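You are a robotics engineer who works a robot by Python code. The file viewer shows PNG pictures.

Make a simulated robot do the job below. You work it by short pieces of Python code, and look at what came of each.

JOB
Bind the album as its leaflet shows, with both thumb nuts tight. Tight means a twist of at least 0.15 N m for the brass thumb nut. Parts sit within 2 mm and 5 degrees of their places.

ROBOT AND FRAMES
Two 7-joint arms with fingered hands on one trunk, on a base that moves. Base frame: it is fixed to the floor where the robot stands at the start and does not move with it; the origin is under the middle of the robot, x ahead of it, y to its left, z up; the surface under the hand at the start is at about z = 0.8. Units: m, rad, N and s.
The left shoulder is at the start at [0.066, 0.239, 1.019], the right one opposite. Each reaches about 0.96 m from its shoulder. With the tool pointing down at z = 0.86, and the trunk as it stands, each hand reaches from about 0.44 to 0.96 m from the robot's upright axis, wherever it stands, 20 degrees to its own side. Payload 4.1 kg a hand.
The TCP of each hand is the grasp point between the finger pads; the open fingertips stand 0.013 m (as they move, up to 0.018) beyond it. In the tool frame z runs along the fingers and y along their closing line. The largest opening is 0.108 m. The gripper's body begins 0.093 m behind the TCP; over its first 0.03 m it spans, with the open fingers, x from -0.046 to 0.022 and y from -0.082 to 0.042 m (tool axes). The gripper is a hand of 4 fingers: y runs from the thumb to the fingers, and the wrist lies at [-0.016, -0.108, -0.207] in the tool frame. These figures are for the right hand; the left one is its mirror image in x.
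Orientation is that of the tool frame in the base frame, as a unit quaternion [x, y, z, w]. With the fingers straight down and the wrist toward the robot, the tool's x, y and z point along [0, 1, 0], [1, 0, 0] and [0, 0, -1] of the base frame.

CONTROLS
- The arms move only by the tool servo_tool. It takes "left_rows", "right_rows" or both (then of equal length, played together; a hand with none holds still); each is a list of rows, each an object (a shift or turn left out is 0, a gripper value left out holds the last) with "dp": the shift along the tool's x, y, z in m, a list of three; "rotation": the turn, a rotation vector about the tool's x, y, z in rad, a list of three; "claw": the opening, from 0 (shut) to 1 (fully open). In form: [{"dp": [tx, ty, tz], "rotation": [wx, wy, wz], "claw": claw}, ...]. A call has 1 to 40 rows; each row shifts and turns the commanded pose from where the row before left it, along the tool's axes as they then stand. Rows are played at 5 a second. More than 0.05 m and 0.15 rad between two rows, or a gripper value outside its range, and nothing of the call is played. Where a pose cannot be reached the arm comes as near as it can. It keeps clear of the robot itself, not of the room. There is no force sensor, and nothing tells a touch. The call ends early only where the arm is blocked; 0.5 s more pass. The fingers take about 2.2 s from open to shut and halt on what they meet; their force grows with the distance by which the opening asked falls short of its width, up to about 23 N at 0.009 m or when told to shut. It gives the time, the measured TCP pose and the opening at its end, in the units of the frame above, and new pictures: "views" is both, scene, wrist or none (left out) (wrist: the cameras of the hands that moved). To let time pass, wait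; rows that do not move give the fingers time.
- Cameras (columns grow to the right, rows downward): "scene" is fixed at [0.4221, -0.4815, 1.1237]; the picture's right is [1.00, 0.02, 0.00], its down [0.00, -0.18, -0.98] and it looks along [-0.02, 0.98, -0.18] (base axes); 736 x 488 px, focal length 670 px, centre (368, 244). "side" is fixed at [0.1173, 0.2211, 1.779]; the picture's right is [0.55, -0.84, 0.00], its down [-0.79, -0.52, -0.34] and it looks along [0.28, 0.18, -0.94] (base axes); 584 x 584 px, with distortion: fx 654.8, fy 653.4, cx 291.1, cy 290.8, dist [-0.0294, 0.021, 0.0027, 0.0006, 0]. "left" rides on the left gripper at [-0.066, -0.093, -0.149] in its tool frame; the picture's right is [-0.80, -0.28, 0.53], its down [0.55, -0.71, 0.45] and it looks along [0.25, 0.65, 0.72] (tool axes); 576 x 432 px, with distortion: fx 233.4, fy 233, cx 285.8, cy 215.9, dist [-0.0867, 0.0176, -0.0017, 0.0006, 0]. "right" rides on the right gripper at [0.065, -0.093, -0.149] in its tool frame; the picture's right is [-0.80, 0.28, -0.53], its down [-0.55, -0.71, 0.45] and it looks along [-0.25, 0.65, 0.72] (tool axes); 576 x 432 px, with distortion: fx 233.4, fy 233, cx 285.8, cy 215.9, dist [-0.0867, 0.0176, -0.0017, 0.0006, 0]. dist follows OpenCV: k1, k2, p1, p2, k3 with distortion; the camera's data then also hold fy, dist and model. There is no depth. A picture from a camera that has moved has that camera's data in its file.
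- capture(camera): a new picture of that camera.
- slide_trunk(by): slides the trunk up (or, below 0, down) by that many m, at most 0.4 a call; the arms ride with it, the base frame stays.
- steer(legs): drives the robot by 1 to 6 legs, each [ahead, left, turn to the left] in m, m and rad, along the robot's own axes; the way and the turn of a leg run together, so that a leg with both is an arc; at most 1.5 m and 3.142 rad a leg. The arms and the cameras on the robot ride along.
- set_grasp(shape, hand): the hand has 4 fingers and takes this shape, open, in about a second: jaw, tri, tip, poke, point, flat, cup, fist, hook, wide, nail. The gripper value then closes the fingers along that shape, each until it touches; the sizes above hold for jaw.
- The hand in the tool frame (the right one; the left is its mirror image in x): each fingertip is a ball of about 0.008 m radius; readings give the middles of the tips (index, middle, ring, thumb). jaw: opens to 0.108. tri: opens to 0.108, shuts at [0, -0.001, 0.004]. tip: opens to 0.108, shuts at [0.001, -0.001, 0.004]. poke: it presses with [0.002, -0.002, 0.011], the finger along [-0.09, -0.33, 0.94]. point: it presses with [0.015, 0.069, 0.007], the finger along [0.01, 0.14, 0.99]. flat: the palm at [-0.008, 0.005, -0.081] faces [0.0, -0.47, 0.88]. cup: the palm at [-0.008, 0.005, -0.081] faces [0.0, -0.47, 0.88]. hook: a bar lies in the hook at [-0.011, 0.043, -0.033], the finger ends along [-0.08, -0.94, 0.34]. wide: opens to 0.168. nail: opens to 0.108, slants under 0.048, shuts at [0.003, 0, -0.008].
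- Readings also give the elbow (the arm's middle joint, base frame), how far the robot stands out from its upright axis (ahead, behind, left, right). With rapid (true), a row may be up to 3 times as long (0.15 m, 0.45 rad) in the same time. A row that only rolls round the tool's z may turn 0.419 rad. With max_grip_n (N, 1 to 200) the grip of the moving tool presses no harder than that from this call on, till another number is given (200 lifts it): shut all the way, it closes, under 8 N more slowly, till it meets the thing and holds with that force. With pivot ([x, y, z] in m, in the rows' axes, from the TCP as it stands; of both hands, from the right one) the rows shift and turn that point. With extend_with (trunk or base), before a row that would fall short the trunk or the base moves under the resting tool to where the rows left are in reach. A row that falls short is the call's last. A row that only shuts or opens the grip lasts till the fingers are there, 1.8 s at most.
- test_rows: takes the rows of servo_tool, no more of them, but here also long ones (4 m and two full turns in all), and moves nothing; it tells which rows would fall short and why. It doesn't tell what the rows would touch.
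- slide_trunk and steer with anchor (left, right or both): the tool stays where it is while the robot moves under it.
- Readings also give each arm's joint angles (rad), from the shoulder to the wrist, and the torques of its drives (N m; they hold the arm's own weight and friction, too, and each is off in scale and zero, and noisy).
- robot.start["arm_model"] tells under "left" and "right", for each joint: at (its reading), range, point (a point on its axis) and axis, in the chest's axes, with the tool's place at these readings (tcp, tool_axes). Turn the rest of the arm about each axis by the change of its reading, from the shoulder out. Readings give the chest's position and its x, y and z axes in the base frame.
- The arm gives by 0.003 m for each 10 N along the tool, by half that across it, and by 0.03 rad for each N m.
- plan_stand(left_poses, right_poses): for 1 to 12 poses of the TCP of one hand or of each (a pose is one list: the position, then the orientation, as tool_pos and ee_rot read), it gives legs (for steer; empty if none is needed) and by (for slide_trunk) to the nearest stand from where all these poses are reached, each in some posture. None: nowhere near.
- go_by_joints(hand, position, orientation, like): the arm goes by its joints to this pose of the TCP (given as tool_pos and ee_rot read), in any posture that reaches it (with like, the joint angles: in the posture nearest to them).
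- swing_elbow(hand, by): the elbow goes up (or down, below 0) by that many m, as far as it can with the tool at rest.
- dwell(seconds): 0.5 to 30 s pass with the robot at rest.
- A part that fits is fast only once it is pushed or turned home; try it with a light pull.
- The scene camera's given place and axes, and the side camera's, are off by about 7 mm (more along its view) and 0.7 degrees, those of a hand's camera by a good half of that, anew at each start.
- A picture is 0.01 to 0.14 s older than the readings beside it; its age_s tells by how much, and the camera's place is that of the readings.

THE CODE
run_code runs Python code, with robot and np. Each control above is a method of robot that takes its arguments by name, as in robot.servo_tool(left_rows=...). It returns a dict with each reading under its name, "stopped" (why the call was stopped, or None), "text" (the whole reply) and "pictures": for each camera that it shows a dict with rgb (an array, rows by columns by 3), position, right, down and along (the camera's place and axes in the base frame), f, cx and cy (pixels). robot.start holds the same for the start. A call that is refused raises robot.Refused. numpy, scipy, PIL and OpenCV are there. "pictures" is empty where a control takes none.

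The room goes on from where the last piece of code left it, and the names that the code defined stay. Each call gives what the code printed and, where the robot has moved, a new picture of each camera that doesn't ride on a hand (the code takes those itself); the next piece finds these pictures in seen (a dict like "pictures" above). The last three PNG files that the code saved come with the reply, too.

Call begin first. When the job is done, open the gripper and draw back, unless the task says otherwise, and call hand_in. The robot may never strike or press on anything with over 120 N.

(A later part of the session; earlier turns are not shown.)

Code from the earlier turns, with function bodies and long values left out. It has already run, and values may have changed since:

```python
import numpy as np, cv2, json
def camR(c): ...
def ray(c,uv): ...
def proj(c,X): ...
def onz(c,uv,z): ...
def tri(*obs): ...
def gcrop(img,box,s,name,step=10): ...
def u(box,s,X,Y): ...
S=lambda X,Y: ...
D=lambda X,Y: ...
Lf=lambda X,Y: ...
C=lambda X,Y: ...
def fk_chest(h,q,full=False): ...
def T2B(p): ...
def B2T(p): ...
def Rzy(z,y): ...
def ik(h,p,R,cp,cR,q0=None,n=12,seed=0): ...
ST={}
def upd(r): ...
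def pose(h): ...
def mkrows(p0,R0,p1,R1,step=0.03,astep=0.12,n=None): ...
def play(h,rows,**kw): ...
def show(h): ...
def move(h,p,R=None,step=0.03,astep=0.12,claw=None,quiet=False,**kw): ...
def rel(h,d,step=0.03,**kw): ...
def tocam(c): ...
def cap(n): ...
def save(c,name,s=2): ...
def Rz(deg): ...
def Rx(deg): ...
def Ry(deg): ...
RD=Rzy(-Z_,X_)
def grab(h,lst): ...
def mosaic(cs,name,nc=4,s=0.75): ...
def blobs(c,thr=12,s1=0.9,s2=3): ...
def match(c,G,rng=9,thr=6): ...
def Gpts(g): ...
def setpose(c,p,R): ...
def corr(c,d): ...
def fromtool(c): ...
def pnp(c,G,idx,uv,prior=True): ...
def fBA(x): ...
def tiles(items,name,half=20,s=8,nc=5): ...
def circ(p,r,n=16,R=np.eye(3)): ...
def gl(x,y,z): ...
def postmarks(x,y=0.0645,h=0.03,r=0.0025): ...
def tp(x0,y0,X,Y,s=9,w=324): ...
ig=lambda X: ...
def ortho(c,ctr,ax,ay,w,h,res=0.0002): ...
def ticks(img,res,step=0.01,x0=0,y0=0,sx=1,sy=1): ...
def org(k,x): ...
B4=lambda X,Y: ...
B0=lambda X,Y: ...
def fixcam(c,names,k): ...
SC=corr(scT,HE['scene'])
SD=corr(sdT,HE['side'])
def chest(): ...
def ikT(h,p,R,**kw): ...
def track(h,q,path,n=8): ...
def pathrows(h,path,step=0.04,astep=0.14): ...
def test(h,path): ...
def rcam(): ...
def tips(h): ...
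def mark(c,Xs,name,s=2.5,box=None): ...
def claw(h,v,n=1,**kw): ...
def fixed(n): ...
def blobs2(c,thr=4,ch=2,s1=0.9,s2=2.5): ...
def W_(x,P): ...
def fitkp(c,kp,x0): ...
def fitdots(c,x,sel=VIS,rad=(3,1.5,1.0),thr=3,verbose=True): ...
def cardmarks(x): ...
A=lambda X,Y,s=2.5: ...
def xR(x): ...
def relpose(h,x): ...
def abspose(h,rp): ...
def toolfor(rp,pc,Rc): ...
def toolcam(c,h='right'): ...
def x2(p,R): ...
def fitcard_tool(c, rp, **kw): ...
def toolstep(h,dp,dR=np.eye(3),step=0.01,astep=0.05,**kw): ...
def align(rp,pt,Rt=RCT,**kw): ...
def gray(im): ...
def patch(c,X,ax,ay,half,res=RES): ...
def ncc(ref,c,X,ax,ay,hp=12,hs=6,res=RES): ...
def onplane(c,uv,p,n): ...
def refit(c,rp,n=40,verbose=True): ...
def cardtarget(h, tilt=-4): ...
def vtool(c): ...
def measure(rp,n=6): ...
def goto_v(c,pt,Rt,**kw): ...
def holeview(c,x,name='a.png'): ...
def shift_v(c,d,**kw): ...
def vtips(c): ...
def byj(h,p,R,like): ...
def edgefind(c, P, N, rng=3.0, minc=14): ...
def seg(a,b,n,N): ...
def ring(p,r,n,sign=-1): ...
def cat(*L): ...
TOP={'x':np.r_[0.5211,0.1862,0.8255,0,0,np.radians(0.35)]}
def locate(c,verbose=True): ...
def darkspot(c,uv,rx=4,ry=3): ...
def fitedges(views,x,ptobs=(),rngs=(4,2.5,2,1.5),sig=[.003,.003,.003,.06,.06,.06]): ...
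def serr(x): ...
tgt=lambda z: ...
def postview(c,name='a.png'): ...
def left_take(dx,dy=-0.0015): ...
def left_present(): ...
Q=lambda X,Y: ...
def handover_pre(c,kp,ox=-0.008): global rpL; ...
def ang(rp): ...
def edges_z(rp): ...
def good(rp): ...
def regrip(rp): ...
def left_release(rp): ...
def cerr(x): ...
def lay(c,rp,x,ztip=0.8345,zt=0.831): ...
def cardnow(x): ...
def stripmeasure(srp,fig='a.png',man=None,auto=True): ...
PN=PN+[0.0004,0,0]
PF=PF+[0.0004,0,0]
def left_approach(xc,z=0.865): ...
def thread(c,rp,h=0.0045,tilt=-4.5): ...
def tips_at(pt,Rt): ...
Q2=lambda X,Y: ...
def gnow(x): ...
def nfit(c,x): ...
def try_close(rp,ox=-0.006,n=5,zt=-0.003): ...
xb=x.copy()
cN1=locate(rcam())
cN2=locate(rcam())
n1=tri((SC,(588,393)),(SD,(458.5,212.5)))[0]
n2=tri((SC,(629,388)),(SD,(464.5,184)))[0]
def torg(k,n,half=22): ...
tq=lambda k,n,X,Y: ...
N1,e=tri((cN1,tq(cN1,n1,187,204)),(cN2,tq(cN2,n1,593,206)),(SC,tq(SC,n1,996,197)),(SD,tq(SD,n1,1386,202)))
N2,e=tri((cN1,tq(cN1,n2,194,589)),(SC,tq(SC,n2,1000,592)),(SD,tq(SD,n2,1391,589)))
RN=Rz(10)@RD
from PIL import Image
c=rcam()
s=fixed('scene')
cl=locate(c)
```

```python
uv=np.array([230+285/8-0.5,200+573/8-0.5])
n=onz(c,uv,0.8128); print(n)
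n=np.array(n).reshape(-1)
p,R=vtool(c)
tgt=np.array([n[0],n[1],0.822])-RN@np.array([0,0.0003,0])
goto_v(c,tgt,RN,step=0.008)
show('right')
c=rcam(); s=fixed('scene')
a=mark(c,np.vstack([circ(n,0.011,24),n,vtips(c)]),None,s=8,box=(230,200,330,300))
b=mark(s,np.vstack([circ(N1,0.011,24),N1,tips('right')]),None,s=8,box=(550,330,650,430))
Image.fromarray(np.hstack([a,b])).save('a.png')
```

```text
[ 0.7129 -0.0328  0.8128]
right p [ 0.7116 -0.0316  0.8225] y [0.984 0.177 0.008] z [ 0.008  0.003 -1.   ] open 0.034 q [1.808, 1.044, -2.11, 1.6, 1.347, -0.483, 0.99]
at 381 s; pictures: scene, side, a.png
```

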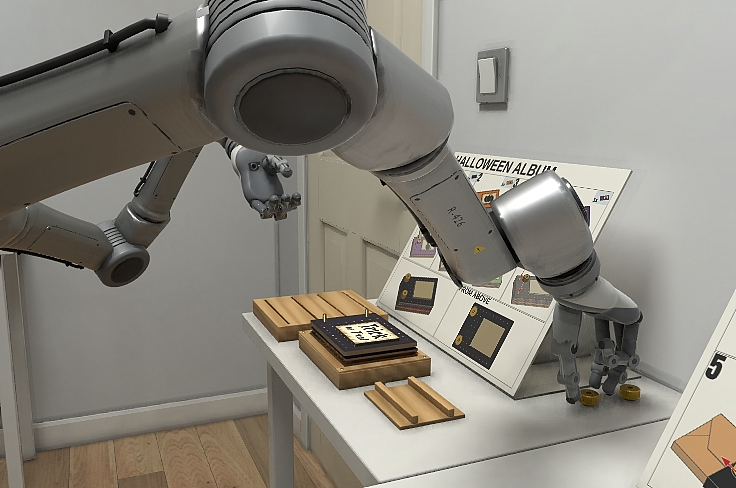

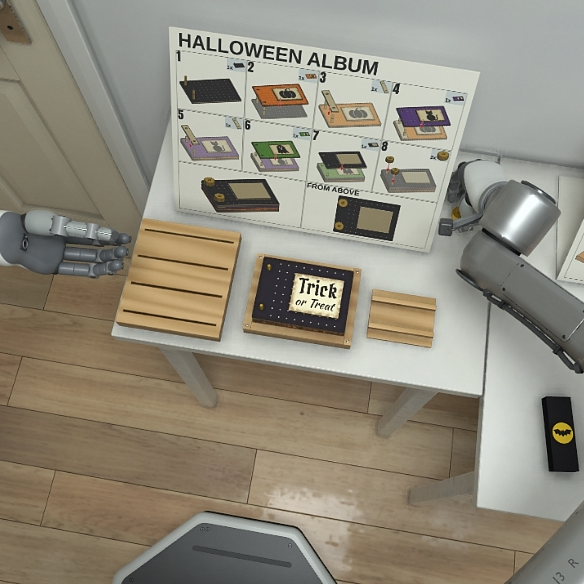

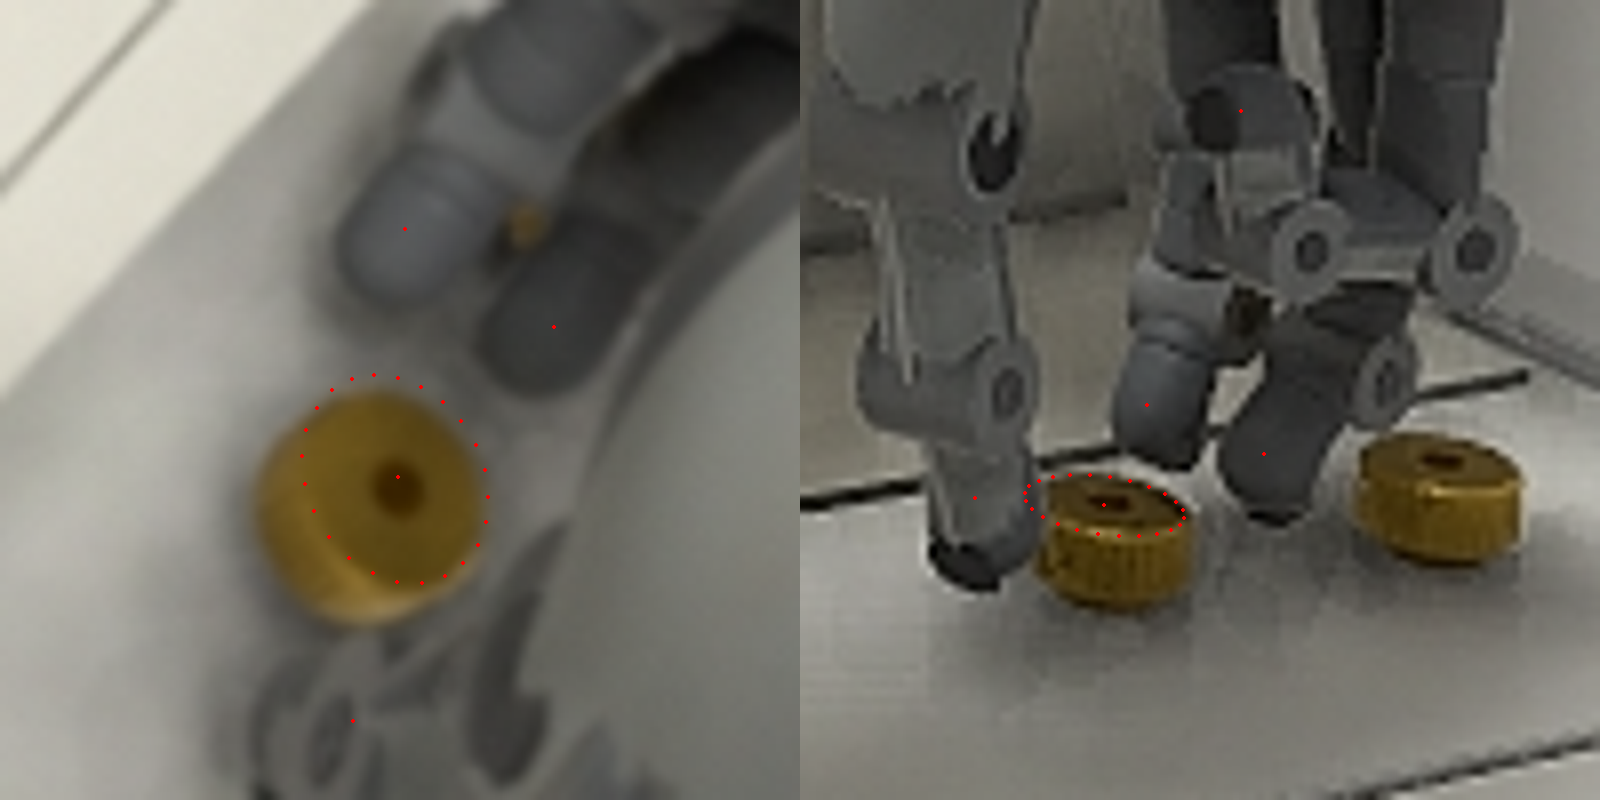

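```python
uv=np.array([230+399/8-0.5,200+487/8-0.5])
n=np.array(onz(c,uv,0.8128)).reshape(-1); p,R=vtool(c); print(n, R.T@(n-p))
tgt=np.array([n[0],n[1],0.8135])-RN@np.array([0,0.0003,0])
goto_v(c,tgt,RN,step=0.004)
show('right')
c=rcam(); s=fixed('scene')
p,R=vtool(c)
a=mark(c,np.vstack([circ(n,0.011,24),n,vtips(c)]),None,s=8,box=(230,200,330,300))
b=mark(s,np.vstack([circ(N1,0.011,24),N1,tips('right')]),None,s=8,box=(550,330,650,430))
Image.fromarray(np.hstack([a,b])).save('a.png')
```

```text
[ 0.712  -0.0335  0.8128] [-0.0007  0.001   0.0085]
right p [ 0.7123 -0.0341  0.8163] y [0.986 0.168 0.008] z [ 0.008  0.003 -1.   ] open 0.034 q [1.794, 1.04, -2.11, 1.592, 1.328, -0.48, 1.009]
at 382 s; pictures: scene, side, a.png
```

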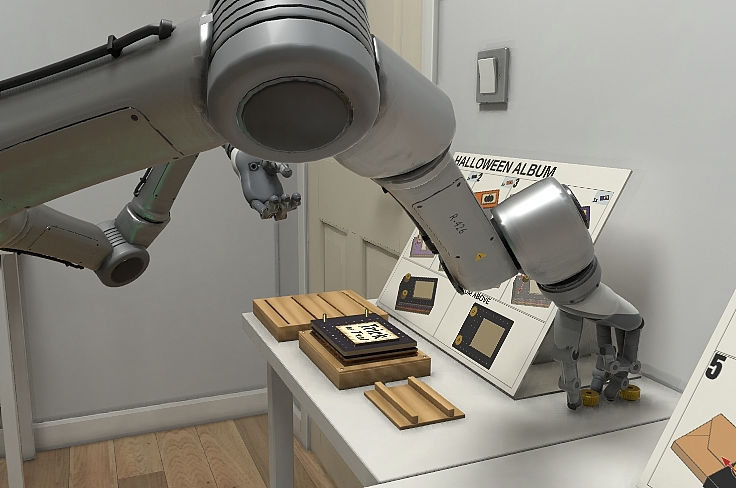

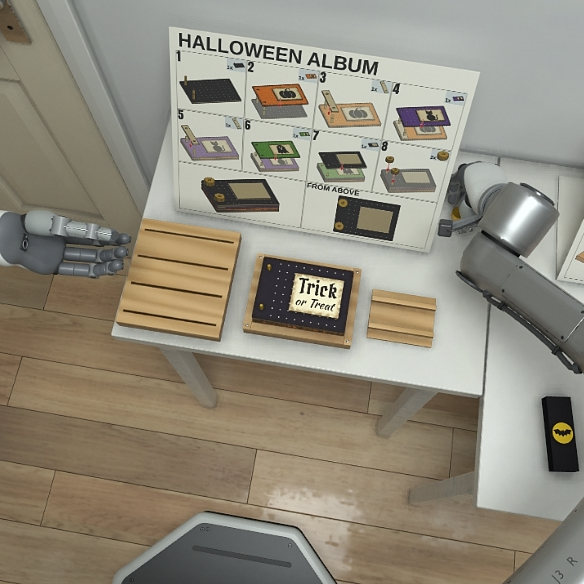

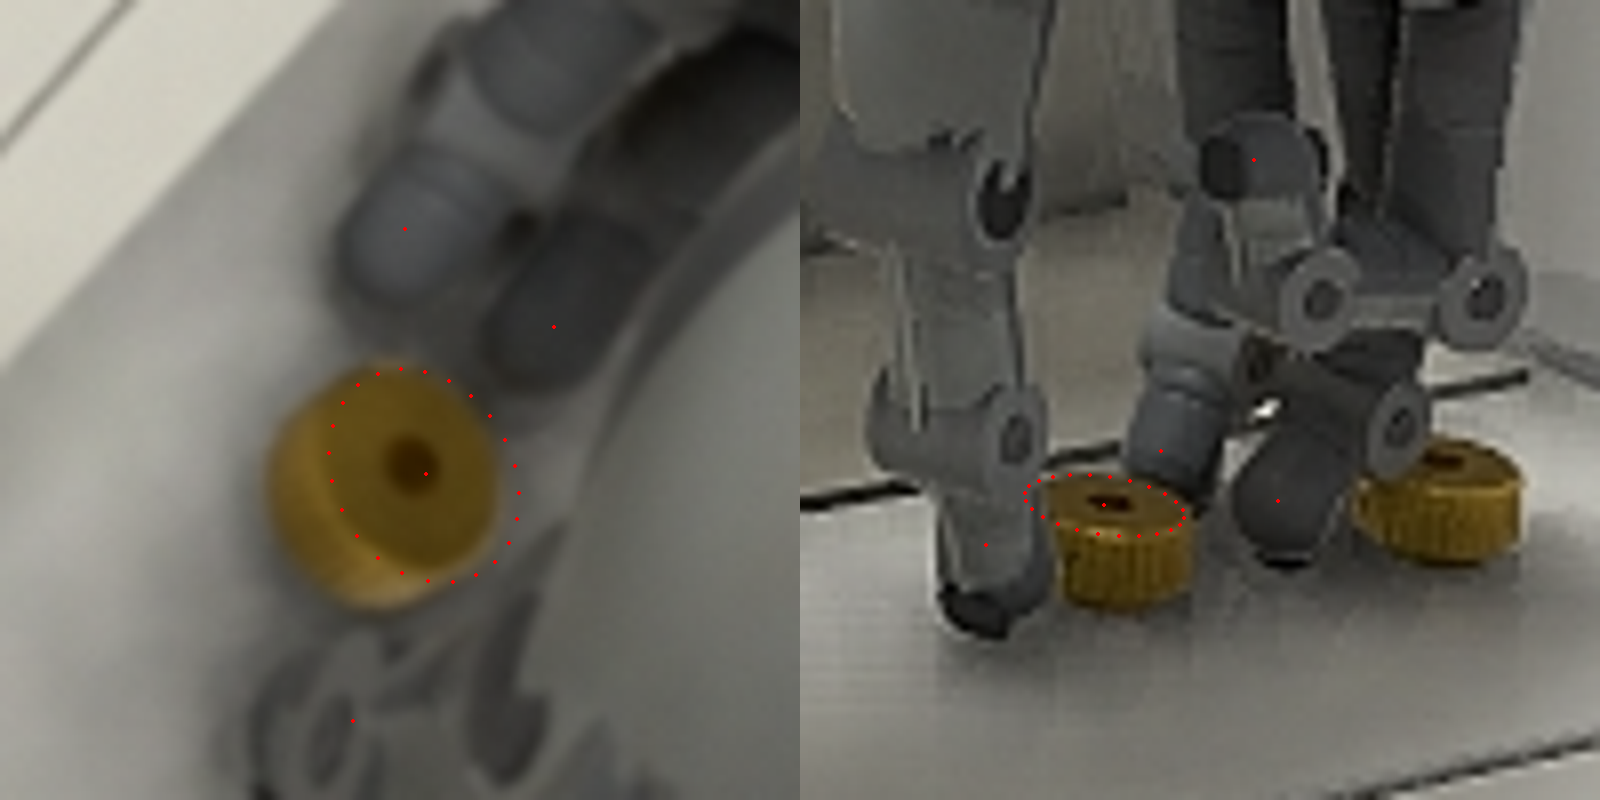

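```python
t0=np.array(ST['right_torques']) if 'right_torques' in ST else None
print([k for k in ST.keys()])
toolstep('right',np.array([0.0005,0.0,0.0025]),step=0.002)
show('right')
c=rcam(); s=fixed('scene')
tp=tips('right'); tp0=tp[[0,1,3]].copy(); tp0[:,2]=0.7997
a=mark(c,np.vstack([circ(n,0.011,24),n,vtips(c)]),None,s=8,box=(230,200,330,300))
b=mark(s,np.vstack([circ(N1,0.011,24),N1,tp,tp0]),None,s=8,box=(550,330,650,430))
Image.fromarray(np.hstack([a,b])).save('a.png')
```

```text
['stopped', 'time', 'left_tool_pos', 'left_ee_rot', 'left_opening', 'left_shape', 'left_fingertips', 'left_joint angles', 'left_joint torques', 'left_elbow', 'right_tool_pos', 'right_ee_rot', 'right_opening', 'right_shape', 'right_fingertips', 'right_joint angles', 'right_joint torques', 'right_elbow', 'trunk travel left (down, up)', 'robot x, y, heading', 'stands out', 'chest position', 'chest axes', 'arm_model', "right joints allow a turn about the tool's z of", 'right hand out of reach, approached as far as the arm can', "left joints allow a turn about the tool's z of"]
right p [ 0.7122 -0.0332  0.8142] y [0.985 0.17  0.002] z [ 0.002  0.001 -1.   ] open 0.034 q [1.792, 1.035, -2.11, 1.587, 1.342, -0.483, 0.995]
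at 384 s; pictures: scene, side, a.png
```

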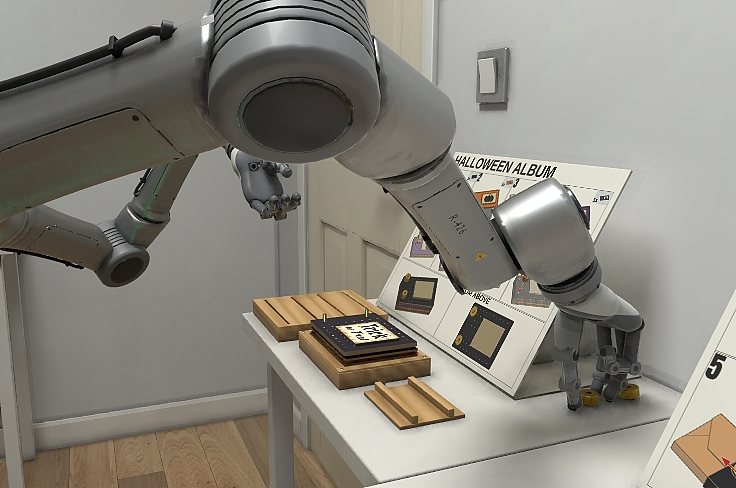

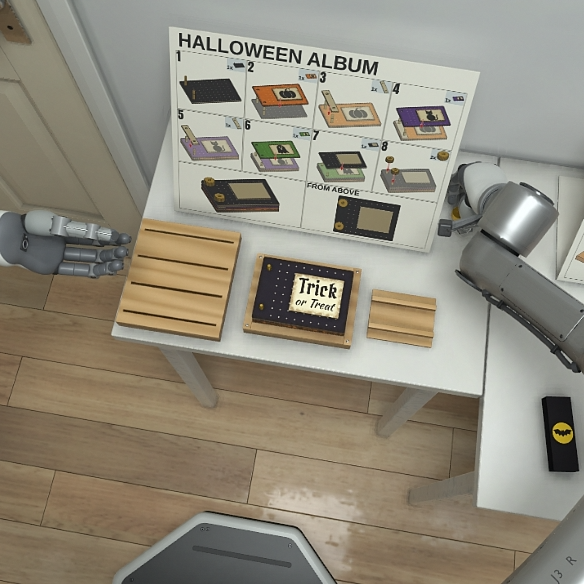

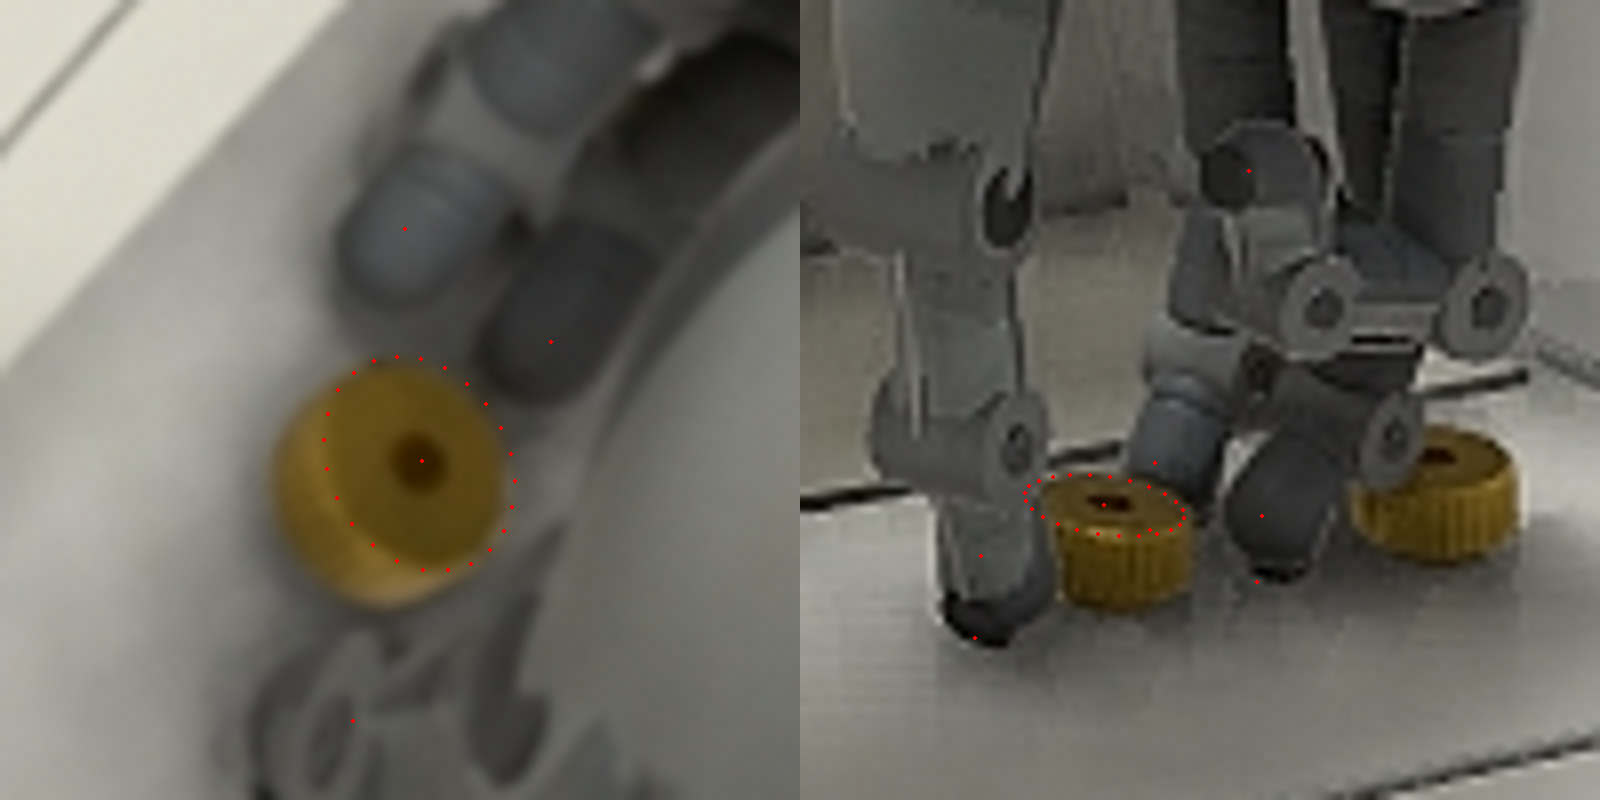

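```python
toolstep('right',np.array([0.0,0.0,-0.003]),step=0.001)
claw('right',0.245,4)
show('right')
def look(n,name='a.png',sbox=(550,330,650,430)):
    c=rcam(); s=fixed('scene')
    tp=tips('right')
    a=mark(c,np.vstack([circ(n,0.011,24),n,vtips(c)]),None,s=8,box=(230,200,330,300))
    b=mark(s,np.vstack([circ(n,0.011,24),n,tp]),None,s=8,box=sbox)
    Image.fromarray(np.hstack([a,b])).save(name); return c,s
c,s=look(n); print(np.array(ST['right_fingertips']))
```

```text
right p [ 0.7118 -0.0328  0.8152] y [0.985 0.17  0.   ] z [ 0.  0. -1.] open 0.0258 q [1.796, 1.033, -2.108, 1.585, 1.351, -0.487, 0.99]
[[ 0.009   0.02    0.0044]
 [-0.01    0.0206  0.0036]
 [-0.0271 -0.0079 -0.0595]
 [-0.001  -0.0207  0.0028]]
at 386 s; pictures: scene, side, a.png
```

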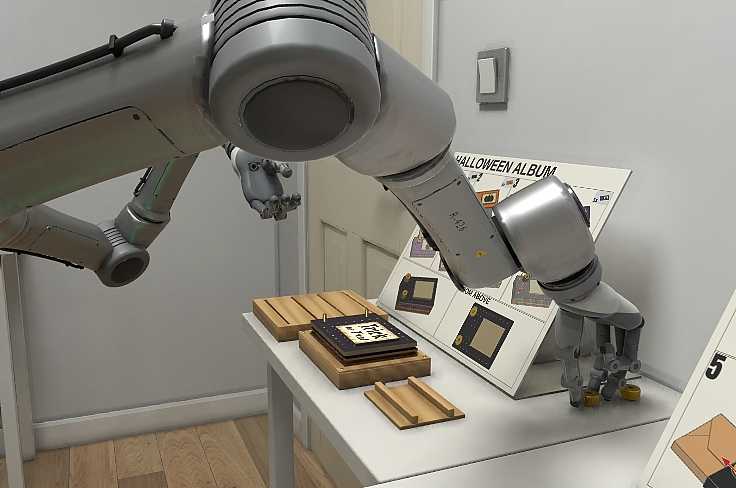

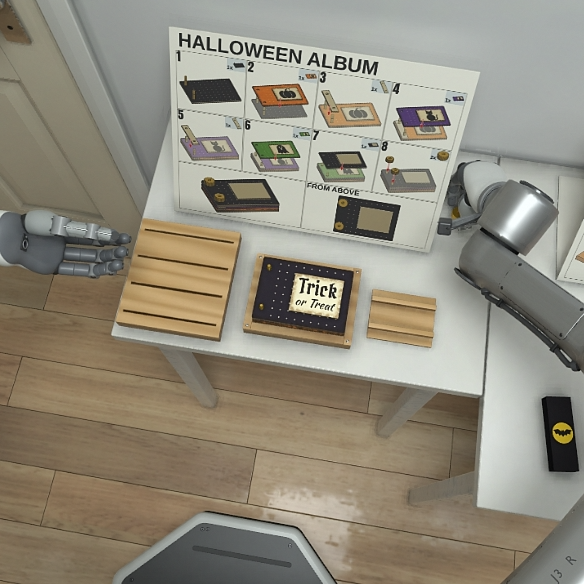

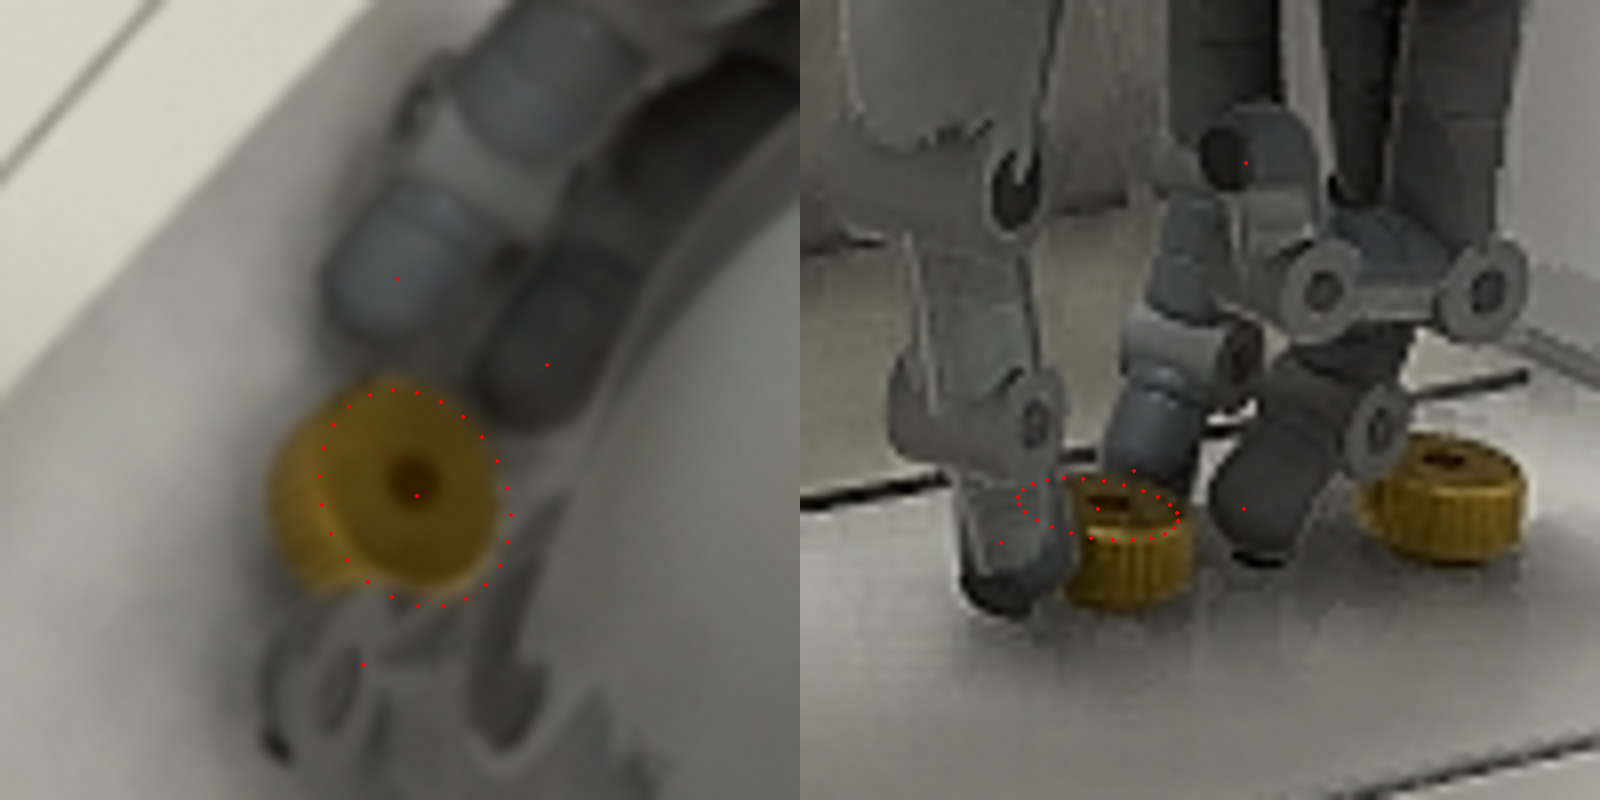

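```python
toolstep('right',np.array([0.0003,0.0005,0.0033]),step=0.0012)
show('right')
c,s=look(n); print(np.array(ST['right_fingertips']))
```

```text
right p [ 0.7136 -0.0327  0.8128] y [0.985 0.17  0.   ] z [ 0.  0. -1.] open 0.0258 q [1.791, 1.031, -2.107, 1.583, 1.344, -0.485, 0.995]
[[ 0.009   0.02    0.0044]
 [-0.01    0.0206  0.0036]
 [-0.0271 -0.0079 -0.0595]
 [-0.001  -0.0207  0.0028]]
at 386 s; pictures: scene, side, a.png
```

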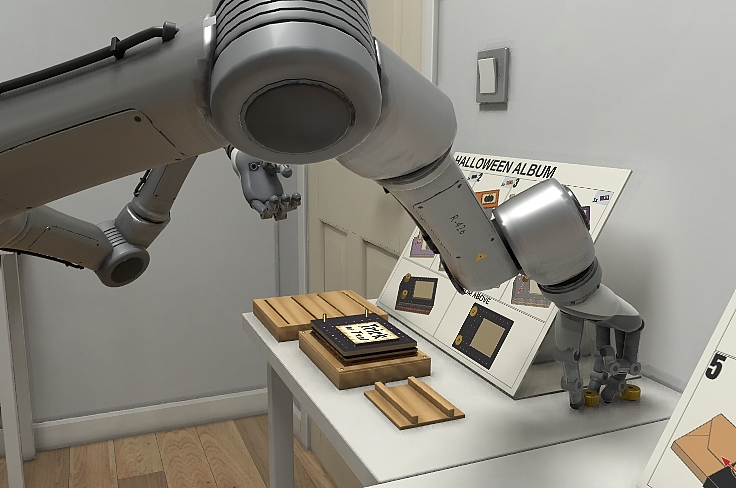

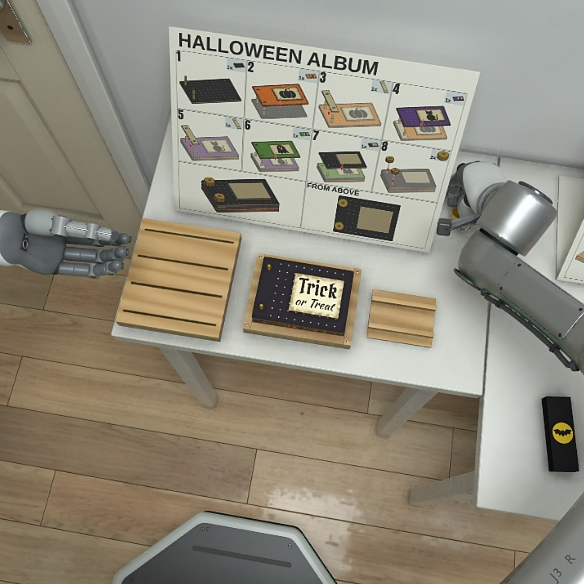

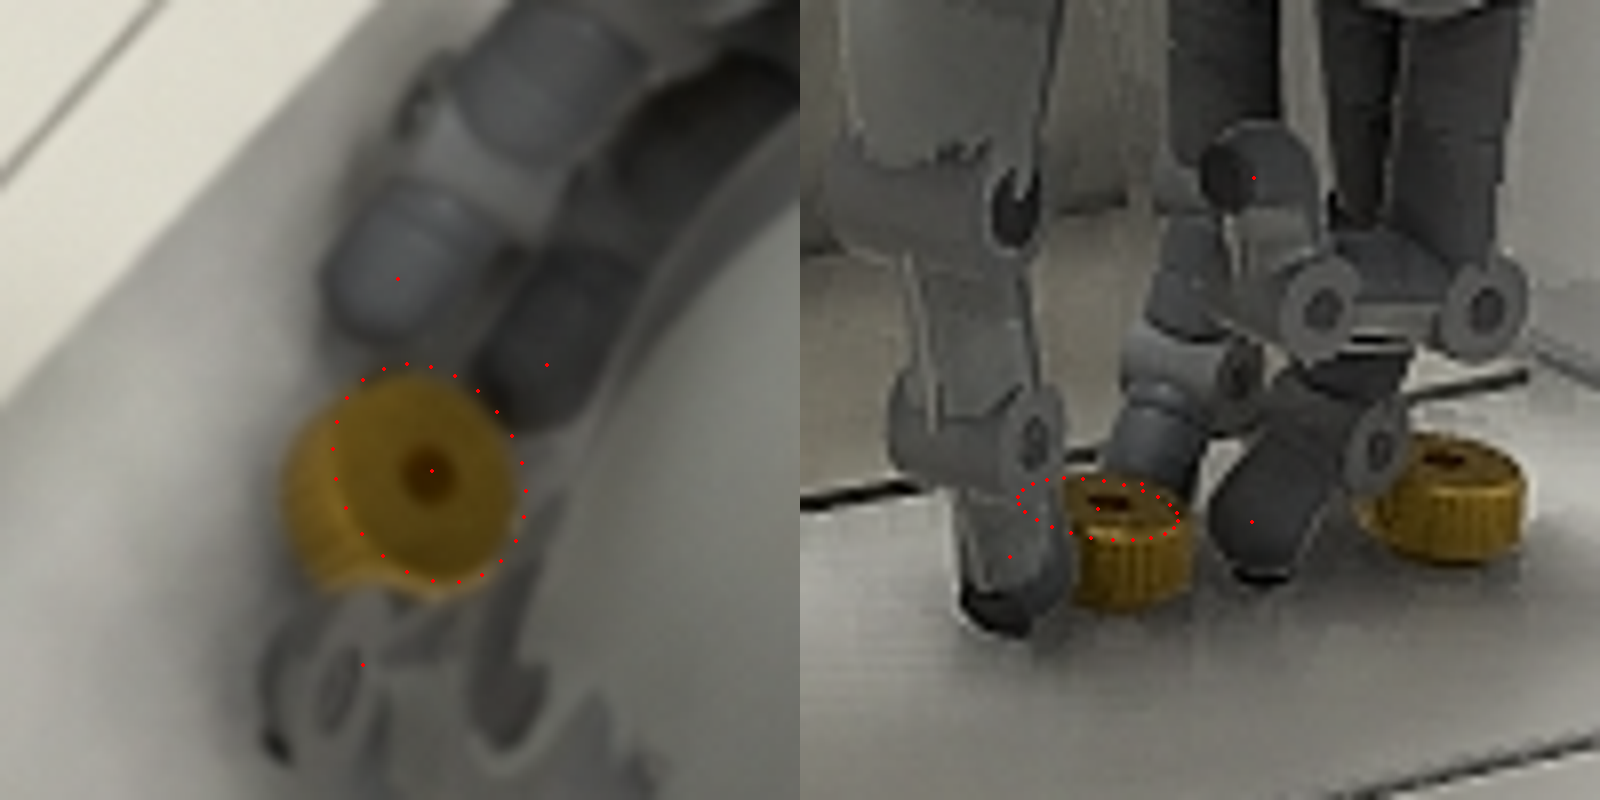

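```python
toolstep('right',np.array([0.0,0.0,0.0012]),step=0.0012)
show('right')
claw('right',0.0,3,max_grip_n=8)
show('right')
c,s=look(n); print(np.array(ST['right_fingertips']))
```

```text
right p [ 0.7134 -0.0328  0.8126] y [0.985 0.17  0.   ] z [ 0.  0. -1.] open 0.0263 q [1.789, 1.031, -2.107, 1.583, 1.344, -0.485, 0.995]
right p [ 0.7132 -0.0324  0.8126] y [ 0.985  0.17  -0.002] z [-0.002 -0.001 -1.   ] open 0.0151 q [1.789, 1.03, -2.107, 1.581, 1.346, -0.485, 0.993]
[[ 0.01    0.0143  0.0043]
 [-0.0089  0.0135  0.0037]
 [-0.0265 -0.0075 -0.0643]
 [ 0.     -0.0165  0.0029]]
at 388 s; pictures: scene, side, a.png
```

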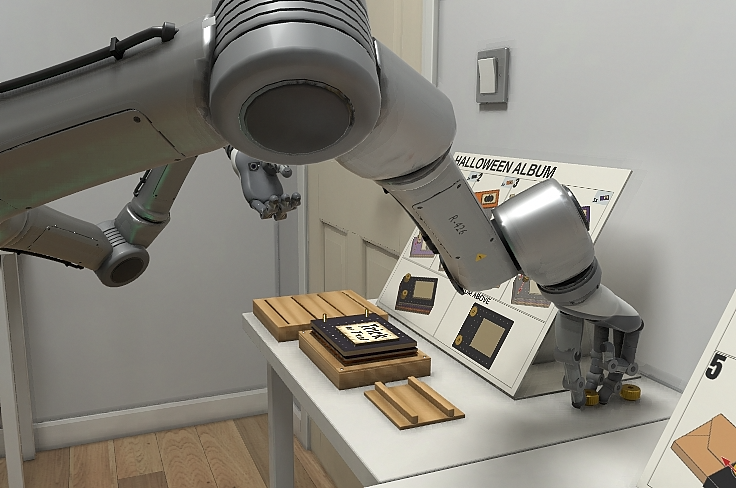

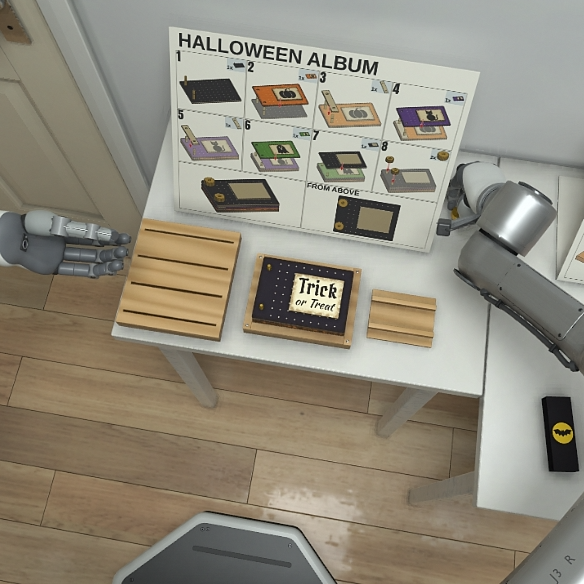

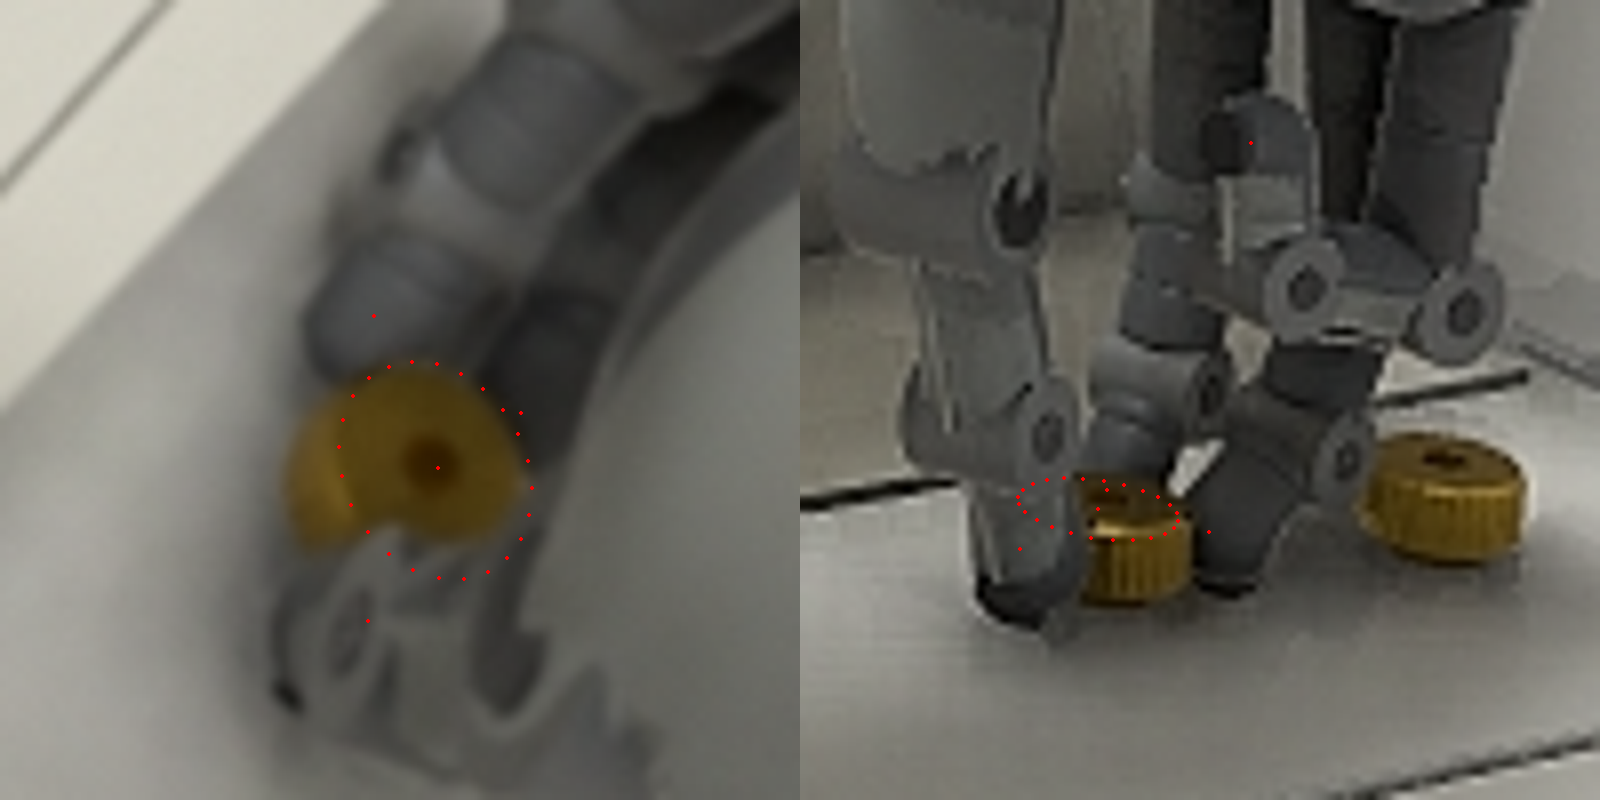

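```python
rel('right',[0,0,0.012],step=0.004)
rel('right',[0,0,0.03],step=0.008)
show('right')
p,R=pose('right'); nn=p+R@np.array([0.0005,0.0005,0])
c,s=look(nn,sbox=(550,310,650,410)); print(np.array(ST['right_fingertips']))
```

```text
right p [ 0.7128 -0.032   0.854 ] y [0.985 0.17  0.   ] z [ 0.  0. -1.] open 0.0146 q [1.848, 1.058, -2.073, 1.59, 1.452, -0.548, 0.897]
[[ 0.0095  0.0141  0.0042]
 [-0.0085  0.0155  0.0044]
 [-0.0271 -0.0046 -0.0707]
 [ 0.0001 -0.0164  0.0032]]
at 391 s; pictures: scene, side, a.png
```

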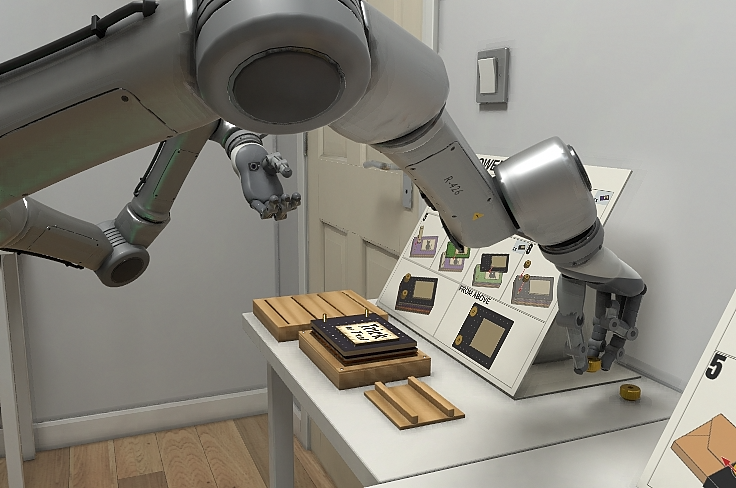

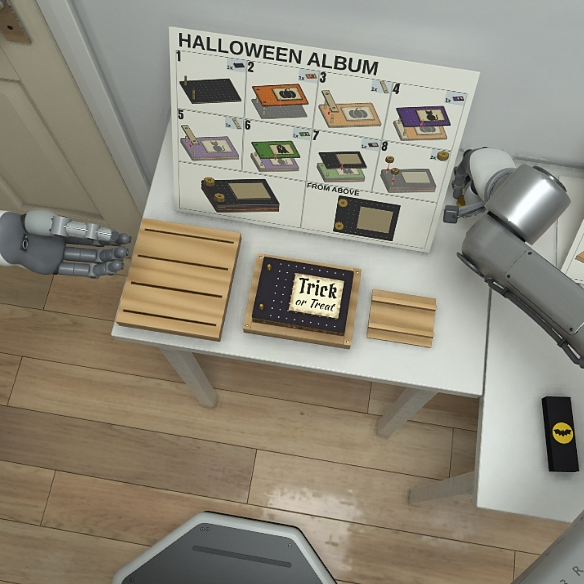

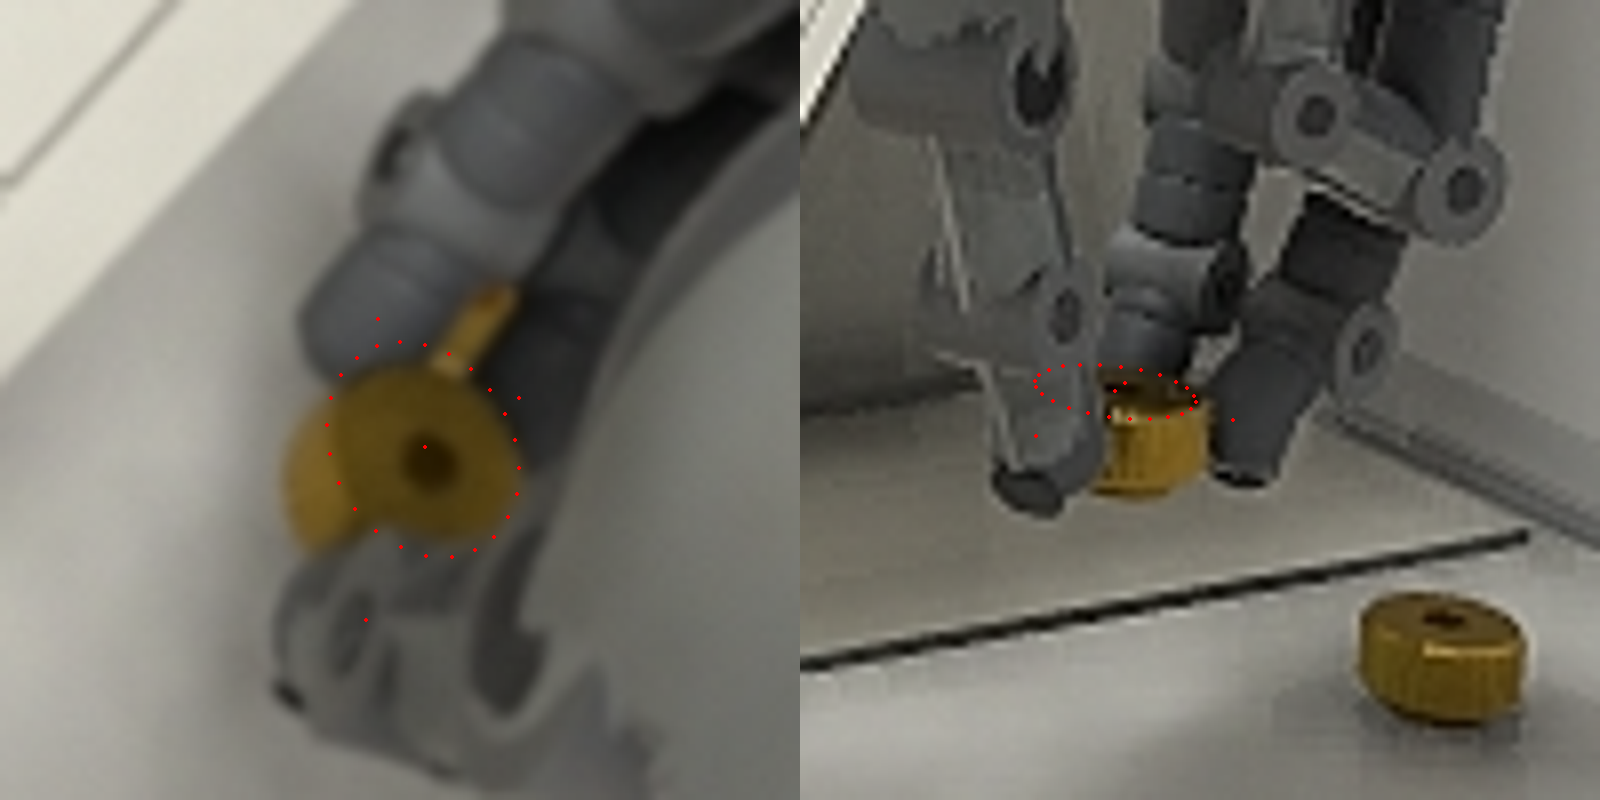

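```python
pl,Rl=pose('left')
move('left',pl+np.array([0.0,0.06,0.0]),Rl)
move('right',[0.70,-0.04,0.885],RN,step=0.015)
move('right',[0.55,-0.03,0.90],RN,step=0.025)
def RY(a): return Rz(a)@RD
for P in (PF,PN):
    top=P+[0,0,0.02]
    test('right',[(P+[0,0,0.05],RY(60)),(top,RY(130)),(top,RY(60)),(top,RY(0)),(top,RY(-50))])
```

```text
left at [0.4947 0.4939 1.0176] err mm [1.9 1.5 1.3] deg [-0.01 -0.08 -0.08]
right at [ 0.6999 -0.0416  0.8852] err mm [-0.1 -1.6  0.2] deg [ 0.14 -0.18 -0.21]
right at [ 0.55   -0.028   0.9001] err mm [-0.   2.   0.1] deg [ 0.07 -0.09  0.05]
every row is in reach
right fingertips at the last pose, as now bent (base frame): [[0.42, 0.456, 0.867], [0.412, 0.438, 0.867], [0.388, 0.431, 0.942], [0.389, 0.46, 0.868]]
every row is in reach
right fingertips at the last pose, as now bent (base frame): [[0.362, 0.429, 0.867], [0.353, 0.411, 0.867], [0.33, 0.404, 0.942], [0.331, 0.433, 0.868]]
at 395 s; pictures: scene, side
```

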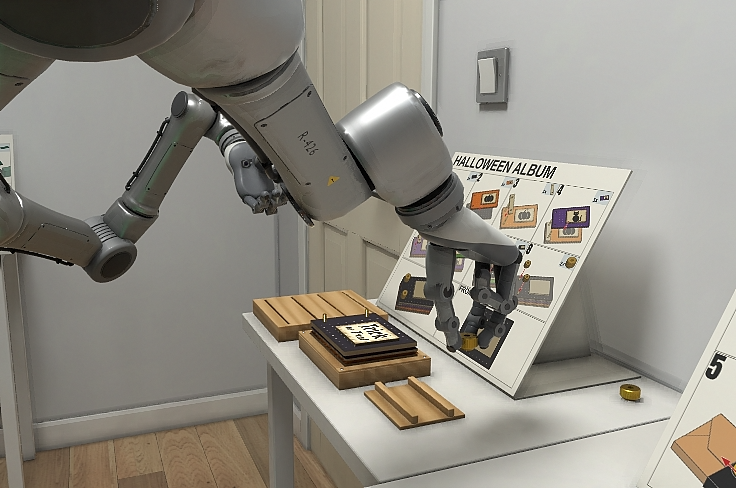

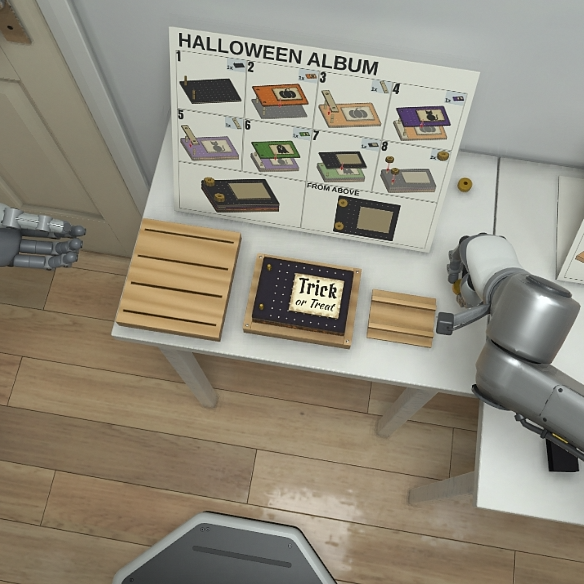

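```python
move('right',PF+[0,-0.02,0.05],RY(20),step=0.03)
move('right',PF+[0,0,0.028],RY(20),step=0.01)
TOP['x']=xb.copy(); print(xb)
c=locate(rcam()); s=fixed('scene')
p,R=vtool(c); print(p, pose('right')[0])
nt=p+R@np.array([0,0,0.0005])
a=mark(c,np.vstack([circ(nt,0.010,24),nt,PF,PN,circ(PF,0.0025,10)]),None,s=8,box=(230,210,330,310))
u=proj(s,[PF])[0].astype(int)
b=mark(s,np.vstack([circ(nt,0.010,24),nt,PF,PN]),None,s=8,box=(u[0]-55,u[1]-65,u[0]+45,u[1]+35))
Image.fromarray(np.hstack([a,b])).save('a.png')
Image.fromarray(c['rgb']).resize((1152,864),Image.LANCZOS).save('r.png')
```

```text
right at [0.5514 0.2311 0.9025] err mm [-2.5 -0.   0.5] deg [-0.4   0.1   0.31]
right at [0.5541 0.2491 0.8797] err mm [ 0.3 -2.  -0.3] deg [ 0.25  0.07 -0.31]
[ 0.5214  0.1864  0.8415  0.004  -0.     -0.0064]
locate n 103 near 0 dots 23 rms 0.06 shift [ 0.5 -0.1  0.5] [-0.05 -0.19  0.02]
[0.5548 0.249  0.8789] [0.5541 0.2491 0.8797]
at 399 s; pictures: scene, side, a.png, r.png
```

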